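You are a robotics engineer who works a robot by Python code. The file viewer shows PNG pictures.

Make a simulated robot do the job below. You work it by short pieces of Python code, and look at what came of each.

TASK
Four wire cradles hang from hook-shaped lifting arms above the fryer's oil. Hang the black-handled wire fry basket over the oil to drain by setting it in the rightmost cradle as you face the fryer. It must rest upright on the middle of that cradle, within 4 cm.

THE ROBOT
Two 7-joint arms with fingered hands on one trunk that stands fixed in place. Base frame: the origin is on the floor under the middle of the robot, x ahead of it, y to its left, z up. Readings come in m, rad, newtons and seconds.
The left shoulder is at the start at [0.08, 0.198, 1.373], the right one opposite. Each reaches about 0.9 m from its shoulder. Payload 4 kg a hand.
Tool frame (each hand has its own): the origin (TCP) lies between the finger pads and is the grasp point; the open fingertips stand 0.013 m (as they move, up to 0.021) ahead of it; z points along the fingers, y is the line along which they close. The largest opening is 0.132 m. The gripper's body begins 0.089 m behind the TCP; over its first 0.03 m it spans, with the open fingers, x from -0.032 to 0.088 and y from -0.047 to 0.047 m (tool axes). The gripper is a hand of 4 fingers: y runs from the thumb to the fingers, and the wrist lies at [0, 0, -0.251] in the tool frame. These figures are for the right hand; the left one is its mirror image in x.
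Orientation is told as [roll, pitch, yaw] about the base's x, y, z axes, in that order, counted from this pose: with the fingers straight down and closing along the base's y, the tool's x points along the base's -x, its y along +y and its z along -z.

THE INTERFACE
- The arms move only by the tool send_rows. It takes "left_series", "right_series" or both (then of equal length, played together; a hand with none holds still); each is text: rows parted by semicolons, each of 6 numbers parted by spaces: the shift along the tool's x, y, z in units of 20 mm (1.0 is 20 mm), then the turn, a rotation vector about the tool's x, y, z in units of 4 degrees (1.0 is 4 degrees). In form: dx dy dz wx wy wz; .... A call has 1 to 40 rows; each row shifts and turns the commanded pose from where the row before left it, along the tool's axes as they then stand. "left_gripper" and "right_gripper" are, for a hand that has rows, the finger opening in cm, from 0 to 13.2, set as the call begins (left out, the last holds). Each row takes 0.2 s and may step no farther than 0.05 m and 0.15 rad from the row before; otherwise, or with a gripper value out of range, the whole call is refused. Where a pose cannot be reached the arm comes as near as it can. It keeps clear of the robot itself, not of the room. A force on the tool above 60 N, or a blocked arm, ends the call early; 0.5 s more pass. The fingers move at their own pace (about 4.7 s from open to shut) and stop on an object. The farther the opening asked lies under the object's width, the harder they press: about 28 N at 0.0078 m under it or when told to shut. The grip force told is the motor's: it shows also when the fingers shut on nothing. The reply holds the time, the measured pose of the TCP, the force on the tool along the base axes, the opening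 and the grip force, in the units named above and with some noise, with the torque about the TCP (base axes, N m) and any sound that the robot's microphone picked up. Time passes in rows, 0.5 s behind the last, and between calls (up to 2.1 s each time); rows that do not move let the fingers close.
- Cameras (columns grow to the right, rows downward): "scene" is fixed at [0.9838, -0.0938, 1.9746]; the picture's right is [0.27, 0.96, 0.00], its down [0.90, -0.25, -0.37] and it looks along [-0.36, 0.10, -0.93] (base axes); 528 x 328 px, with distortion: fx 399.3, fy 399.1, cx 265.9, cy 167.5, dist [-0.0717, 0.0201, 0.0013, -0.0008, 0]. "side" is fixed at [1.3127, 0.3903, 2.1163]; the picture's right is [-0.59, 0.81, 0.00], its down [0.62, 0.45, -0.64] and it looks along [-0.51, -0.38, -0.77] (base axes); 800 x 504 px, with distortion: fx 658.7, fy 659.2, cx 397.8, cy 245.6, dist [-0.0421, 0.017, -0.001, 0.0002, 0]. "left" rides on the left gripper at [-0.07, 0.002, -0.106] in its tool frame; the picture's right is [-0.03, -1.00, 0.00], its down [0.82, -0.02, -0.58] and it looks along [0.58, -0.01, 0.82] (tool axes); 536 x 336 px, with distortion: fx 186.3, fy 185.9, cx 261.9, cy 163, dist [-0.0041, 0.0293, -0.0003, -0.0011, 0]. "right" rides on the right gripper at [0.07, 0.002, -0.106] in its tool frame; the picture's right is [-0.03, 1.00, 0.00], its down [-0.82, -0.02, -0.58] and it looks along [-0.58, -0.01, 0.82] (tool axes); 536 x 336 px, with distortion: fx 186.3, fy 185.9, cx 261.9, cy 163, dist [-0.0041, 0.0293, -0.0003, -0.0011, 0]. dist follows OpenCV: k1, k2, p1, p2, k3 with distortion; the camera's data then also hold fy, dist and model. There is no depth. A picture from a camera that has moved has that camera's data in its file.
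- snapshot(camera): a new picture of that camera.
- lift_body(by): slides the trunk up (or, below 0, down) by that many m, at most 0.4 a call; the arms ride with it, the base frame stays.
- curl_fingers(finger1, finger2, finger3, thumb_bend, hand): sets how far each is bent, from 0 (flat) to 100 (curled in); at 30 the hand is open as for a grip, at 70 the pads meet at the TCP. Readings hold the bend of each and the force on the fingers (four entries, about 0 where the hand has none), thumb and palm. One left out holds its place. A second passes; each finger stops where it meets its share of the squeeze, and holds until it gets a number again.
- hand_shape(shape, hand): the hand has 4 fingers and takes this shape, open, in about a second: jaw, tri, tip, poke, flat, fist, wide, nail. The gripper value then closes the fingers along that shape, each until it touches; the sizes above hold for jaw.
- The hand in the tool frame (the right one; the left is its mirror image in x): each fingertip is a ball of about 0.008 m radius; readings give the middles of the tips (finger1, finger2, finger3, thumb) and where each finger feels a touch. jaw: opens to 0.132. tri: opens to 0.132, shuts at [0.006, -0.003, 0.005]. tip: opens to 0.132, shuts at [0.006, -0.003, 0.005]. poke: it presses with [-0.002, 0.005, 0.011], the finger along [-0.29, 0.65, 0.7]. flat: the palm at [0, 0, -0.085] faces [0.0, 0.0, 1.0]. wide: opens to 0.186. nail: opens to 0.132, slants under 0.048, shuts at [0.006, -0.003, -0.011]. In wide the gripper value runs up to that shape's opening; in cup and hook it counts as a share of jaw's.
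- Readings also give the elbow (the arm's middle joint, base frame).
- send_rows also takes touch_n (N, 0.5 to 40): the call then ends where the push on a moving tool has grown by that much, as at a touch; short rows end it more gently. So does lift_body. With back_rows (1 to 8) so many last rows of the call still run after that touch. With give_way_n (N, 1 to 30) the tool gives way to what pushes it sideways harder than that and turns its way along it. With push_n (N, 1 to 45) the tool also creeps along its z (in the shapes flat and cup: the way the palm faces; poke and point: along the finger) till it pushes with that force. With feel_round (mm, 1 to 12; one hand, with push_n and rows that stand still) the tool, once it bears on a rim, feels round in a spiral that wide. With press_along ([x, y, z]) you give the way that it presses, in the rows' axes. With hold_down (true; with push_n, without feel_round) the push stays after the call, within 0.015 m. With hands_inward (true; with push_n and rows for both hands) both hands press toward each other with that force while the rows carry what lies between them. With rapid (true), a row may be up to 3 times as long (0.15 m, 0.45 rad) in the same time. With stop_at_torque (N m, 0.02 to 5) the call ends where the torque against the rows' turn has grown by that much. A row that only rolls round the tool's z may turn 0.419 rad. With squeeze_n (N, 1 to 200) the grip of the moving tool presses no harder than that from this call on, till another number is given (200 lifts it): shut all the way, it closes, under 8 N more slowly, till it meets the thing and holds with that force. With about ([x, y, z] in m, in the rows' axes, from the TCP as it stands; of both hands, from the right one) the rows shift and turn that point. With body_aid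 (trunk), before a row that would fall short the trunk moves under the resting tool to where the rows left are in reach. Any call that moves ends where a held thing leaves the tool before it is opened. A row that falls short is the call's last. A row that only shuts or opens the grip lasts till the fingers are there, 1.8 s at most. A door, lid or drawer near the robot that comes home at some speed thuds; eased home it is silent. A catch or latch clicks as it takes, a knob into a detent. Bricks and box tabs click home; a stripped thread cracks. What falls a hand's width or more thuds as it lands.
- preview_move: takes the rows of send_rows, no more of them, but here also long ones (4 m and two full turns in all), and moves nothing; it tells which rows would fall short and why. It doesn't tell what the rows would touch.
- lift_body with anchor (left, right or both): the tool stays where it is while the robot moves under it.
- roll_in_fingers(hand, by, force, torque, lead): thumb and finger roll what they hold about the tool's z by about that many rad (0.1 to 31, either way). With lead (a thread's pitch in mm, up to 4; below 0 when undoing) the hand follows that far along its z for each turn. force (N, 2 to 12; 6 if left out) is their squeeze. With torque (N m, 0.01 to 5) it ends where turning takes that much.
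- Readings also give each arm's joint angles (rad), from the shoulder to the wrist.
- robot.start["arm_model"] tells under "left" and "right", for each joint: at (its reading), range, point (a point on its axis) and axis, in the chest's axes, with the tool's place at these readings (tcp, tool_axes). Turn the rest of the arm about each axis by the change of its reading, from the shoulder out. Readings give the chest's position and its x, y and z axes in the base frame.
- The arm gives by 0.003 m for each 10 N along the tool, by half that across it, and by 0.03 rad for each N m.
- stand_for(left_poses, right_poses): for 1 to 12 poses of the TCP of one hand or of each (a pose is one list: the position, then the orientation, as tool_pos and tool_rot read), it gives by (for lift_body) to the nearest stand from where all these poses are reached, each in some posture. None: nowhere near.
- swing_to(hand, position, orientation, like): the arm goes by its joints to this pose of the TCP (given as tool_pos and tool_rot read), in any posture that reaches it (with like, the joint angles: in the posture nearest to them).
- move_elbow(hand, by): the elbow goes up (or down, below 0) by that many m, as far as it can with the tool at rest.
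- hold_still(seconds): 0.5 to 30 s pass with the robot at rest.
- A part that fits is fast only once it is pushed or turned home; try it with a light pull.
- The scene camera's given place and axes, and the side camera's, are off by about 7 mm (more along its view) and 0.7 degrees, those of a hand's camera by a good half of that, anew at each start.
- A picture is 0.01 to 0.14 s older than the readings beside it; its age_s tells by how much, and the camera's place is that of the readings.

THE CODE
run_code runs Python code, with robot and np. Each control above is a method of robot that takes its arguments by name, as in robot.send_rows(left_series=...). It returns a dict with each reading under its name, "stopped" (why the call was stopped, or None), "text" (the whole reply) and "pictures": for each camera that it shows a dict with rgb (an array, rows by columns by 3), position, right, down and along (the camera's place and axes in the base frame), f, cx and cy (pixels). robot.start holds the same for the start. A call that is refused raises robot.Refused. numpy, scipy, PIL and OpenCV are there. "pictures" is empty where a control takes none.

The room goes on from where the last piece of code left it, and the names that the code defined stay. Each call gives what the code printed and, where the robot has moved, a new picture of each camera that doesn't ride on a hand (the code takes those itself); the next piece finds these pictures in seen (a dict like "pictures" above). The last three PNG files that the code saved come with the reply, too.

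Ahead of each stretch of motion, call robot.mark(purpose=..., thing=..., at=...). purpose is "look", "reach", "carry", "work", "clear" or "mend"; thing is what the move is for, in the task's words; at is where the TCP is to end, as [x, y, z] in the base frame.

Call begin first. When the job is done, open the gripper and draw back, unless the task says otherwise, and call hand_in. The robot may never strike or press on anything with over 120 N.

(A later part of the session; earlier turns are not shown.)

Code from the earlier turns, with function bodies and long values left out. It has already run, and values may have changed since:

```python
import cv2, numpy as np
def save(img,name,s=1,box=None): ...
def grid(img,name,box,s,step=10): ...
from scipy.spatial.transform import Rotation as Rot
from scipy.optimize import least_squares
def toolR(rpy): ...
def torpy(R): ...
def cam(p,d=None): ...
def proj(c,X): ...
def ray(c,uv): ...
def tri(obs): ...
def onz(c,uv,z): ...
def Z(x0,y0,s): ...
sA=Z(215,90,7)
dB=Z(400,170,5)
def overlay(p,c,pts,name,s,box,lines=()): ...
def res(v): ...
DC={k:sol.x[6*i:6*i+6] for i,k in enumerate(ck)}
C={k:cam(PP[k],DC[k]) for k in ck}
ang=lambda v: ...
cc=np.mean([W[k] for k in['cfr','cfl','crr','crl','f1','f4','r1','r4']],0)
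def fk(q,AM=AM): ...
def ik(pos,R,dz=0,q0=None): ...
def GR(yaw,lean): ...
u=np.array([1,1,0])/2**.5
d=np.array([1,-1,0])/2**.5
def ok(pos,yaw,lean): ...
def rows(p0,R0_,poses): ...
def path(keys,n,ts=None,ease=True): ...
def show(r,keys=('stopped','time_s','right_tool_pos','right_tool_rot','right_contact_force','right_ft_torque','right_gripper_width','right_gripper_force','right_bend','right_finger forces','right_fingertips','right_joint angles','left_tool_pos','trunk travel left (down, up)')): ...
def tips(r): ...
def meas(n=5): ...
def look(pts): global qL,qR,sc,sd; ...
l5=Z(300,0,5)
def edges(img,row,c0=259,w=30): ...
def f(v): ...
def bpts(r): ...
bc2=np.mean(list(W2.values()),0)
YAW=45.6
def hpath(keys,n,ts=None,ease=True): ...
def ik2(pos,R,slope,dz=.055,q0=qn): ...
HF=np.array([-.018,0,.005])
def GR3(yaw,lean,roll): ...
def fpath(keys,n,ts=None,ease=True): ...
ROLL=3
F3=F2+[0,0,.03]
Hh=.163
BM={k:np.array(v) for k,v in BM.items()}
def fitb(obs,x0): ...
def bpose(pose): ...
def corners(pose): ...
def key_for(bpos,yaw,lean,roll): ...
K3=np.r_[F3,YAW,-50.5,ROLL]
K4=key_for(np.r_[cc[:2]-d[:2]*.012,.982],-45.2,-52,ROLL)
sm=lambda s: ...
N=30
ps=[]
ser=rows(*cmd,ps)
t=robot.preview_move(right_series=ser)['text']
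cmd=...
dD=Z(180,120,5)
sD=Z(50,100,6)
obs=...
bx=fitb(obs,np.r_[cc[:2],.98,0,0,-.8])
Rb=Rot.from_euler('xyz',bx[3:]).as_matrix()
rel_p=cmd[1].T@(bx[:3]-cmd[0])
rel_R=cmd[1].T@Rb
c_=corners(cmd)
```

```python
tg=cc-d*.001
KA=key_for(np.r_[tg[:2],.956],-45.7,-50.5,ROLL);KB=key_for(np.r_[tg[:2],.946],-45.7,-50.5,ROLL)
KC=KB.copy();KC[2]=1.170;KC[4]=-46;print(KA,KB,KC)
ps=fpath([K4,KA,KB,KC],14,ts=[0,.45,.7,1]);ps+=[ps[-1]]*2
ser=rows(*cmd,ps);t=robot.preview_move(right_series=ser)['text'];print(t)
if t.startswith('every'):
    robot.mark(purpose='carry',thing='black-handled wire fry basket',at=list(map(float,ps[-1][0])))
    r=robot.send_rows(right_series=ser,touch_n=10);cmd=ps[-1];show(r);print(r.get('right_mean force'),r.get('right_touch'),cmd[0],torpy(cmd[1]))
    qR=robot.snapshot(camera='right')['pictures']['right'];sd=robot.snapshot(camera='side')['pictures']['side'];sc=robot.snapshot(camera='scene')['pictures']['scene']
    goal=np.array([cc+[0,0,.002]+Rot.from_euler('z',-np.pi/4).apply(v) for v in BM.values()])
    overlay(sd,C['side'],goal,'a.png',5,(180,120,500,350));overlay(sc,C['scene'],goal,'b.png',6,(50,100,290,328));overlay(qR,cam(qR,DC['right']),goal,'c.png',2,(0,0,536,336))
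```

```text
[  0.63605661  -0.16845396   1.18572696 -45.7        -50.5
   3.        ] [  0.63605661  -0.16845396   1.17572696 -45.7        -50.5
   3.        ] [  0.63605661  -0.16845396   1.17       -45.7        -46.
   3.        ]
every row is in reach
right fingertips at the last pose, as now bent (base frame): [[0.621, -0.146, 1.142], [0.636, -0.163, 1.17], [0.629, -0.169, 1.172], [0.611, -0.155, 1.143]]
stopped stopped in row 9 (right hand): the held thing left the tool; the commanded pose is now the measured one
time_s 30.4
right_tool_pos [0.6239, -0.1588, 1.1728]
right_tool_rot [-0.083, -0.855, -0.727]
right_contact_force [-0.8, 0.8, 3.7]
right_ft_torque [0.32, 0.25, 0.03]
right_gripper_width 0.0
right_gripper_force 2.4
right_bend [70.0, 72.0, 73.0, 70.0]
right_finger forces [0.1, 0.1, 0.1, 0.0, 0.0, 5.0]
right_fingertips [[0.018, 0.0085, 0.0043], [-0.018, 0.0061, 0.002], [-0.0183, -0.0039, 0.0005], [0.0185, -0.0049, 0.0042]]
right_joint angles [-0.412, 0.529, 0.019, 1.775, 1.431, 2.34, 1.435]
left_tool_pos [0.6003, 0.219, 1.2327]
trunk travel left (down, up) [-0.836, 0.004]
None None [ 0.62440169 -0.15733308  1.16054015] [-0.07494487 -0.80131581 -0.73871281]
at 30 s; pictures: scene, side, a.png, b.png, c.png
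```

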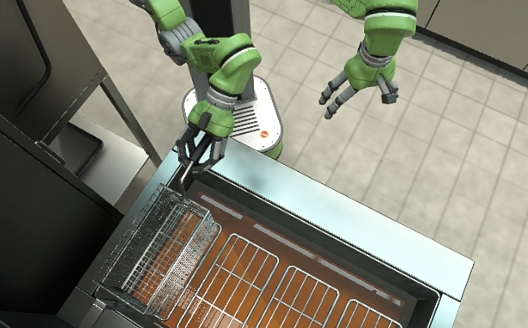

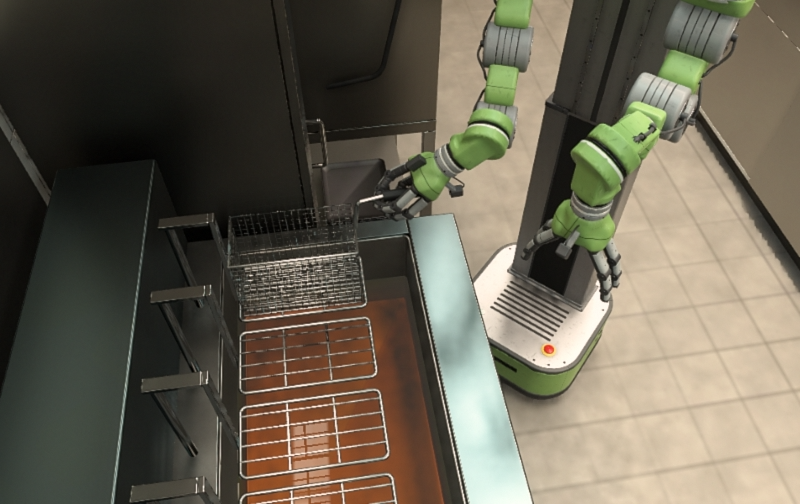

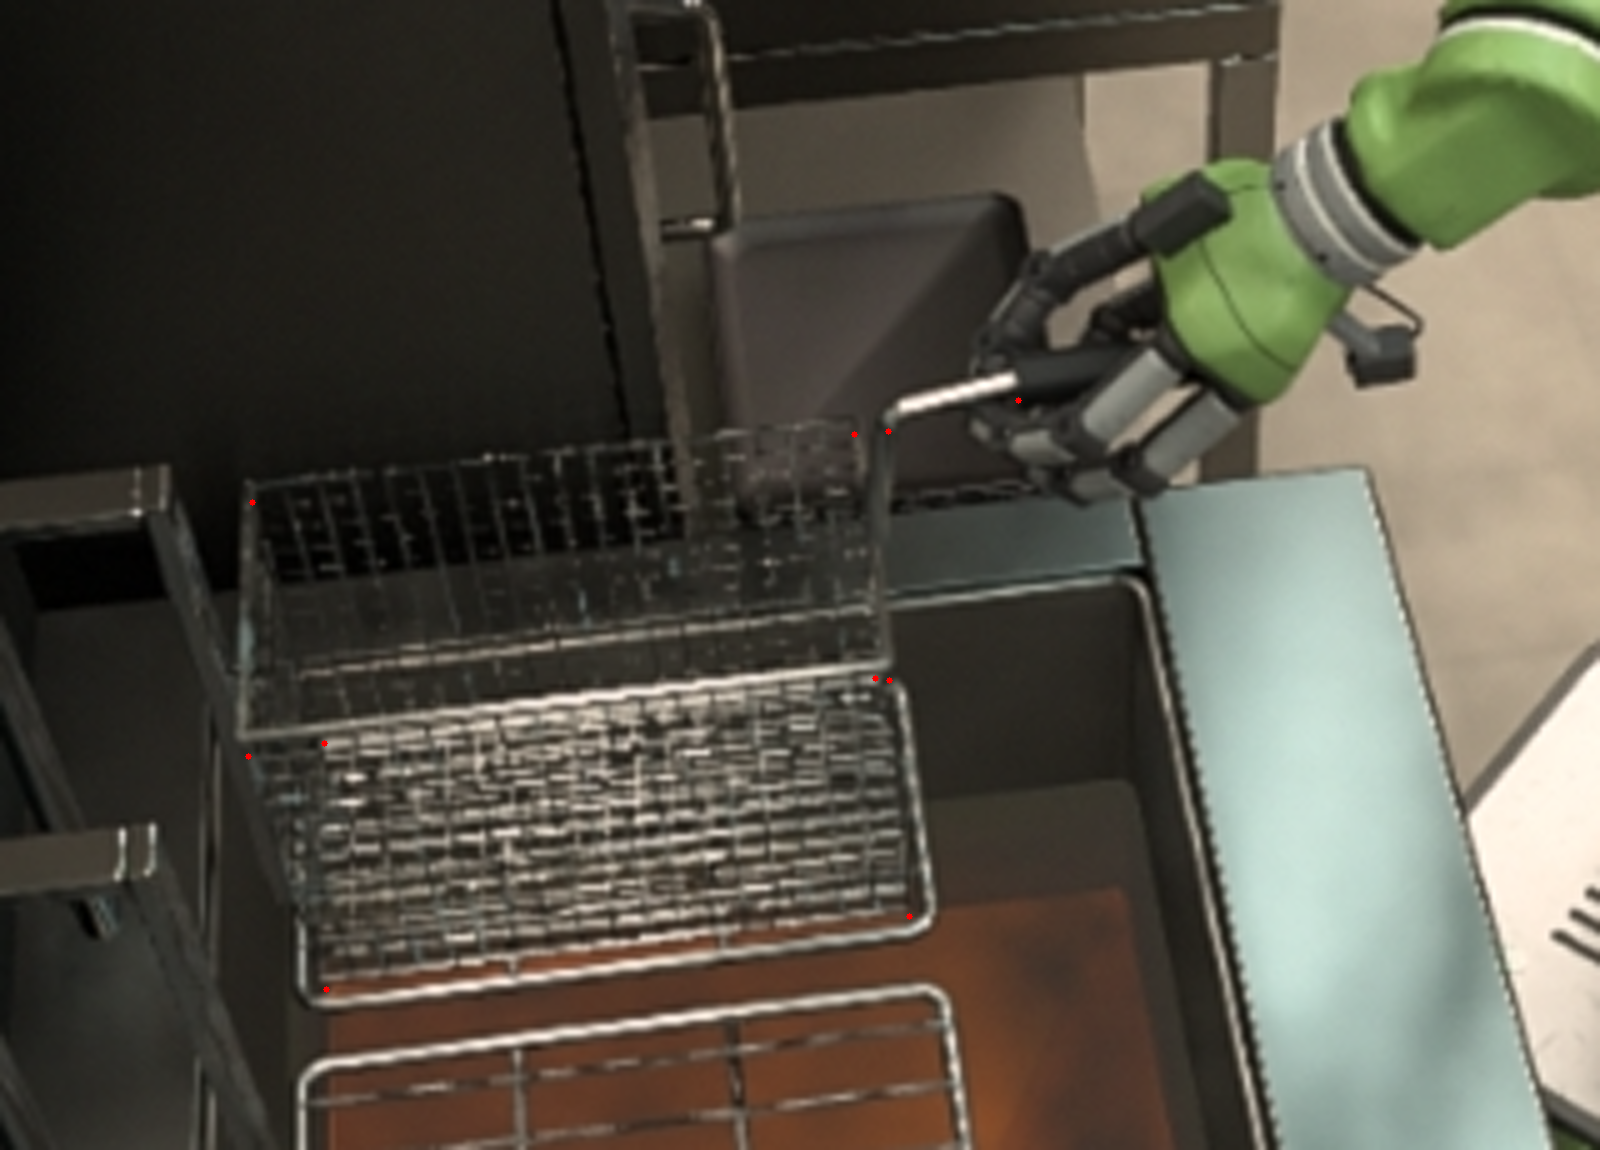

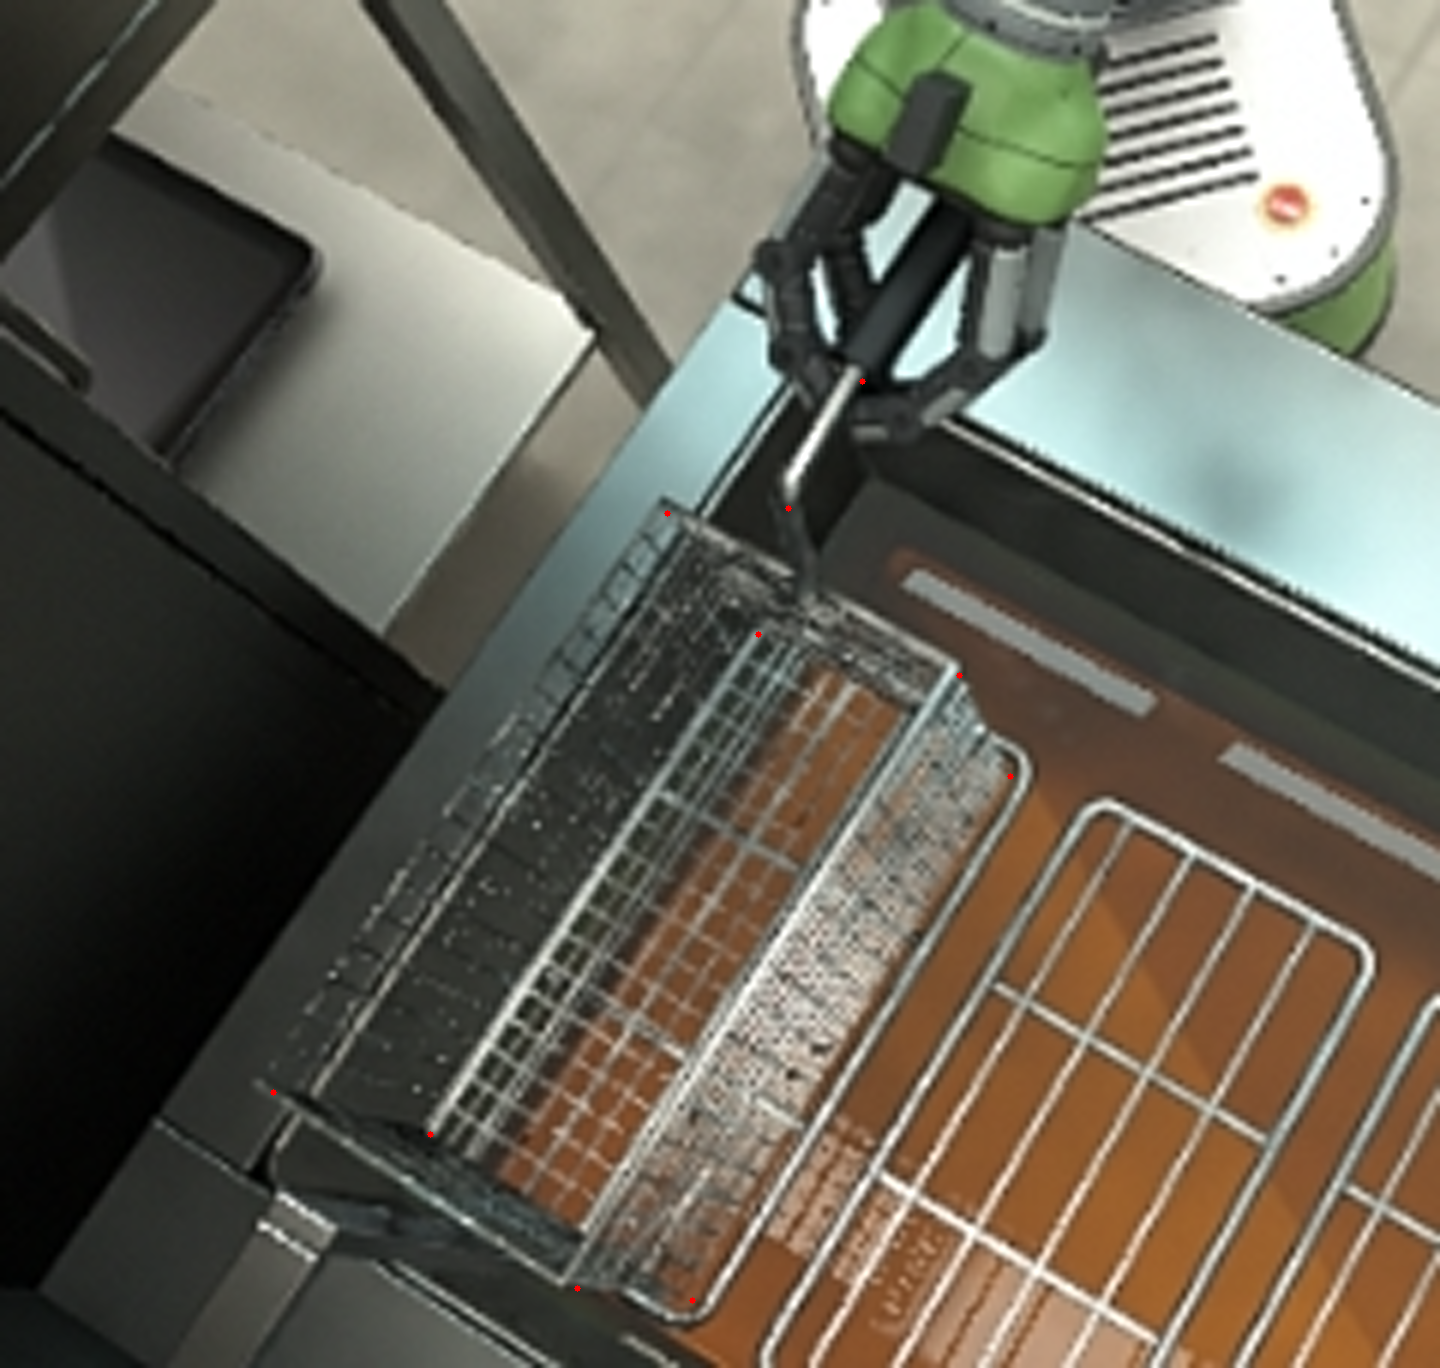

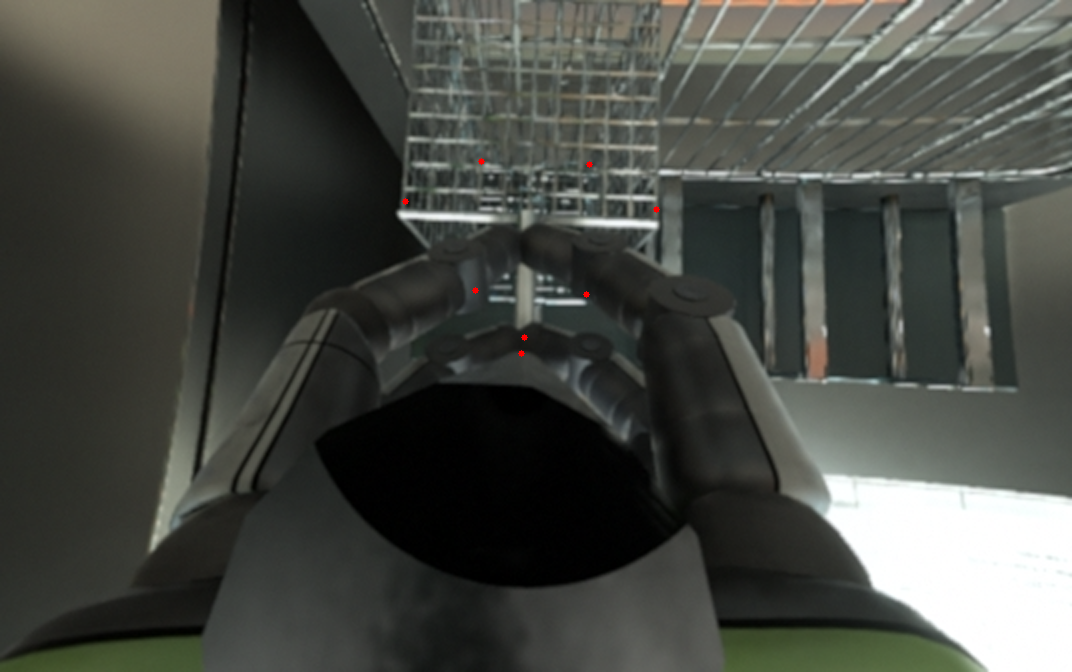

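```python
cmd=(np.array(r['right_tool_pos']),toolR(r['right_tool_rot']))
Fr=cmd[0]+cmd[1]@HF;print(Fr)
ps=fpath([np.r_[Fr,-45.3,-49,ROLL],np.r_[Fr-[0,0,.002],-45.3,-43,ROLL]],6)
K5=np.r_[Fr-[0,0,.002],-45.3,-43,ROLL]
ps+=[ps[-1]]*2
ps+=fpath([K5,np.r_[Fr-d*.025+[0,0,.025],-45.3,-43,ROLL],np.r_[Fr-d*.08+[0,0,.125],-45.3,-45,0]],13,ts=[0,.35,1])
hend=np.r_[cc[:2]-d[:2]*.296,1.209]
for p_,R_ in ps[::2]: print((R_.T@(hend-p_)).round(3),end=' ')
ser=rows(*cmd,ps);t=robot.preview_move(right_series=ser)['text'];print(t)
if t.startswith('every'):
    robot.mark(purpose='clear',thing='black-handled wire fry basket',at=list(map(float,ps[-1][0])))
    r=robot.send_rows(right_series=ser,right_gripper=10);cmd=ps[-1];show(r);print([x for x in r['text'].split('\n') if 'sound' in x or 'heard' in x])
    qR=robot.snapshot(camera='right')['pictures']['right'];sd=robot.snapshot(camera='side')['pictures']['side'];sc=robot.snapshot(camera='scene')['pictures']['scene']
    overlay(sd,C['side'],[],'a.png',5,(180,120,500,350));overlay(sc,C['scene'],[],'b.png',6,(50,100,290,328));overlay(qR,cam(qR,DC['right']),[],'c.png',2,(0,0,536,336))
```

```text
[ 0.6352593  -0.16945922  1.18311248]
[ 0.045  0.001 -0.105] [ 0.049  0.001 -0.103] [ 0.053  0.001 -0.101] [ 0.054  0.001 -0.1  ] [ 0.053  0.001 -0.096] [ 0.053  0.001 -0.083] [ 0.054  0.002 -0.063] [ 0.058  0.003 -0.036] [ 0.066  0.004 -0.006] [0.075 0.003 0.022] [0.083 0.002 0.044] every row is in reach
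right fingertips at the last pose, as now bent (base frame): [[0.565, -0.087, 1.28], [0.58, -0.105, 1.308], [0.572, -0.111, 1.309], [0.556, -0.096, 1.28]]
stopped None
time_s 35.0
right_tool_pos [0.5655, -0.0983, 1.2975]
right_tool_rot [-0.013, -0.795, -0.779]
right_contact_force [0.4, -0.7, 0.9]
right_ft_torque [0.01, 0.01, 0.0]
right_gripper_width 0.0989
right_gripper_force 0.0
right_bend [40.0, 40.0, 40.0, 41.0]
right_finger forces [0.0, 0.0, 0.0, 0.0, 0.1, 0.0]
right_fingertips [[0.0178, 0.0576, 0.0065], [-0.0177, 0.0568, 0.0063], [-0.0186, -0.0572, 0.006], [0.0172, -0.0566, 0.0056]]
right_joint angles [-0.565, 0.246, 1.047, 1.213, 0.906, 2.885, 0.965]
left_tool_pos [0.5959, 0.2196, 1.2338]
trunk travel left (down, up) [-0.836, 0.004]
[]
at 35 s; pictures: scene, side, a.png, b.png, c.png
```

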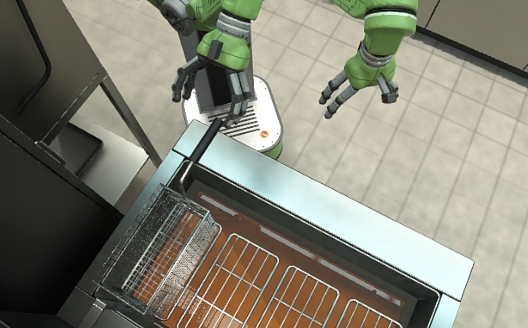

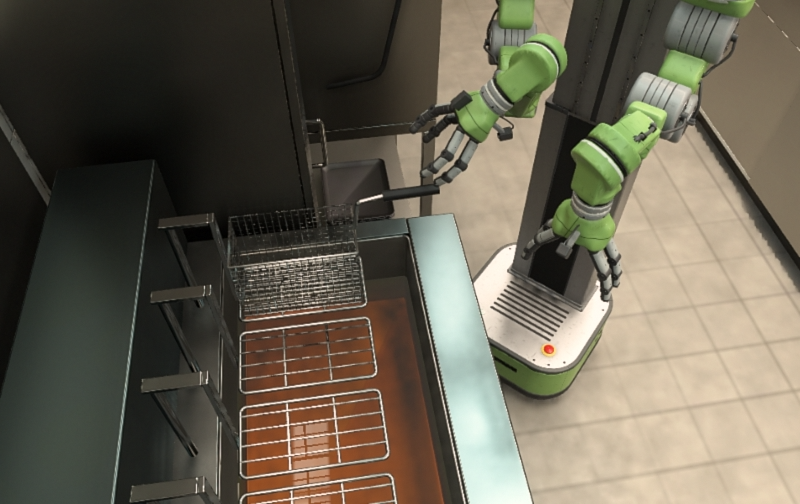

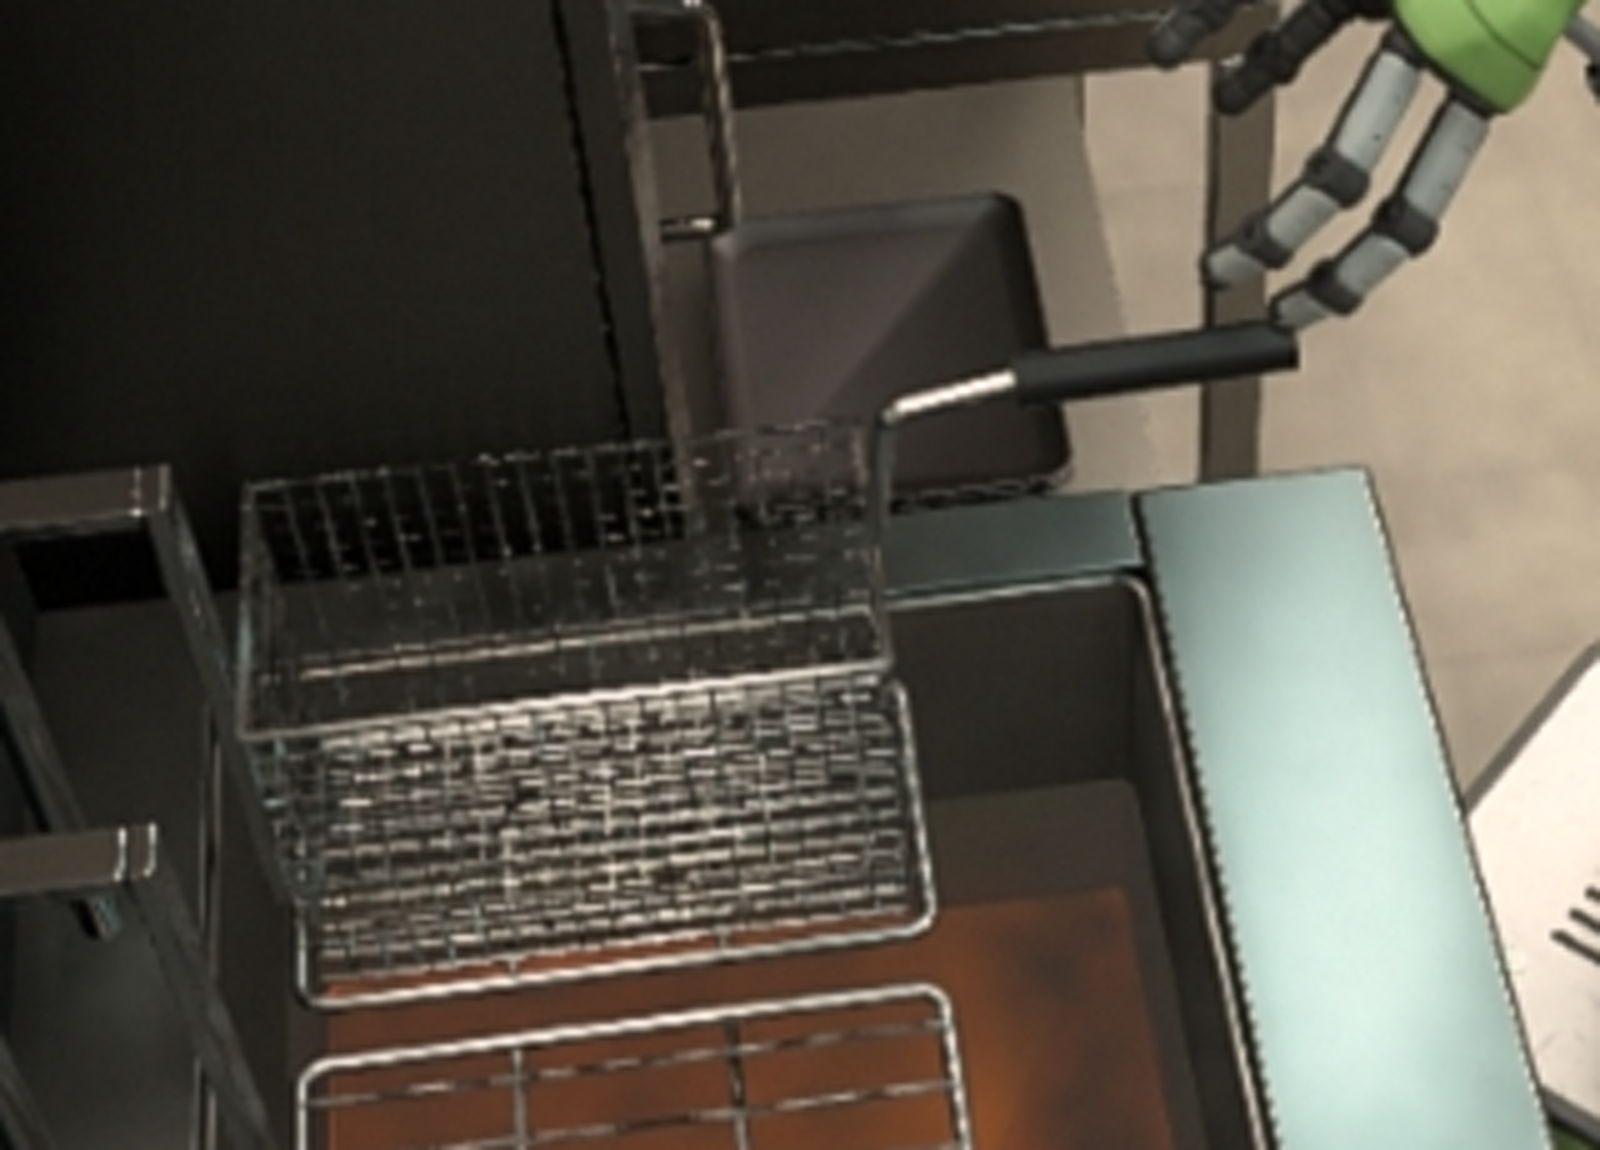

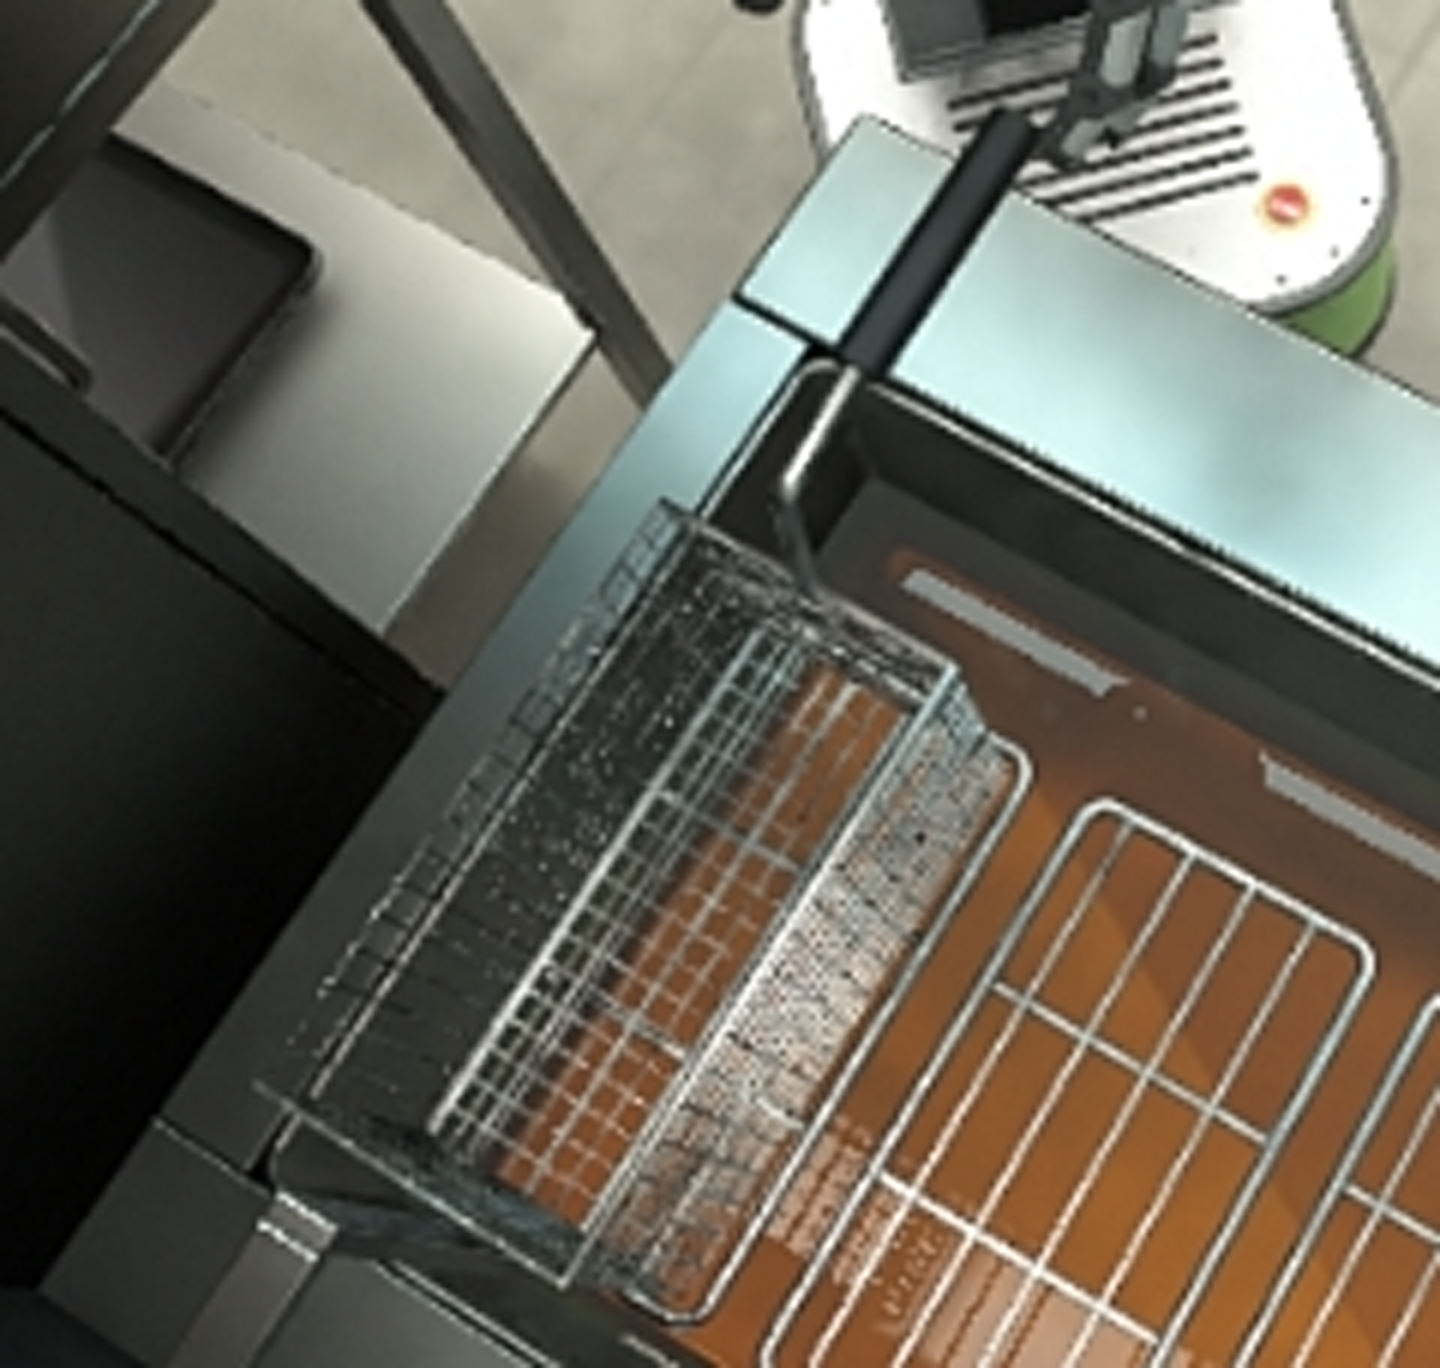

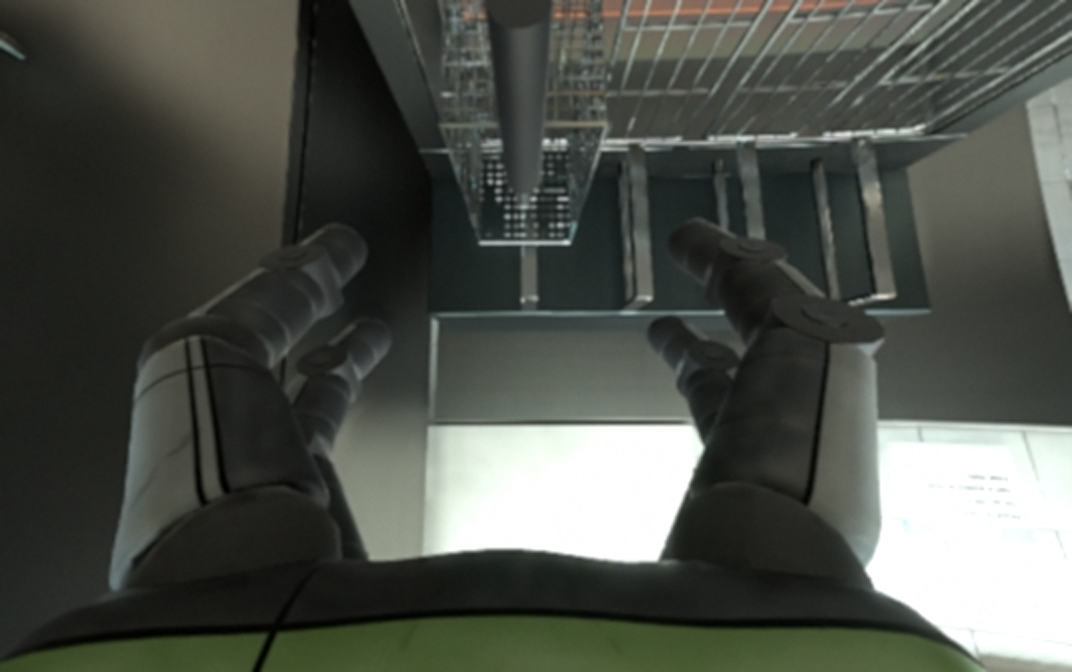

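```python
obs=[(C['side'],k,dD(*v)) for k,v in dict(B2=(855,420),B1=(888,664),B4=(245,488),B3=(241,739),b3=(318,981),bend=(889,416),hn=(1016,379)).items()]
obs+=[(C['scene'],k,sD(*v)) for k,v in dict(B2=(665,501),B1=(954,665),B4=(257,1084),B3=(565,1285),bend=(786,493),hn=(858,370)).items()]
bx=fitb(obs,np.r_[cc[:2],.95,0,0,-.8]);print('offset',(bx[:3]-cc)@d,(bx[:3]-cc)@u)
e=tri([(C['side'],dD(1294,343)),(C['scene'],sD(1020,118))]);print(e,tips(r).round(3),qR['position'])
```

```text
fit [ 0.7602 -0.2874  0.9575] [  0.9  -0.2 -45.2] rms 0.44
offset 0.0001806011301083687 0.0027819530541179716
[ 0.55016206 -0.0798188   1.20665091] [[ 0.601 -0.052  1.28 ]
 [ 0.618 -0.07   1.305]
 [ 0.537 -0.151  1.307]
 [ 0.52  -0.133  1.282]] [ 0.4778 -0.0102  1.3227]
at 35 s; pictures: none, as the robot has not moved
```

Request:
hand_in()

```text
Handed in.
```

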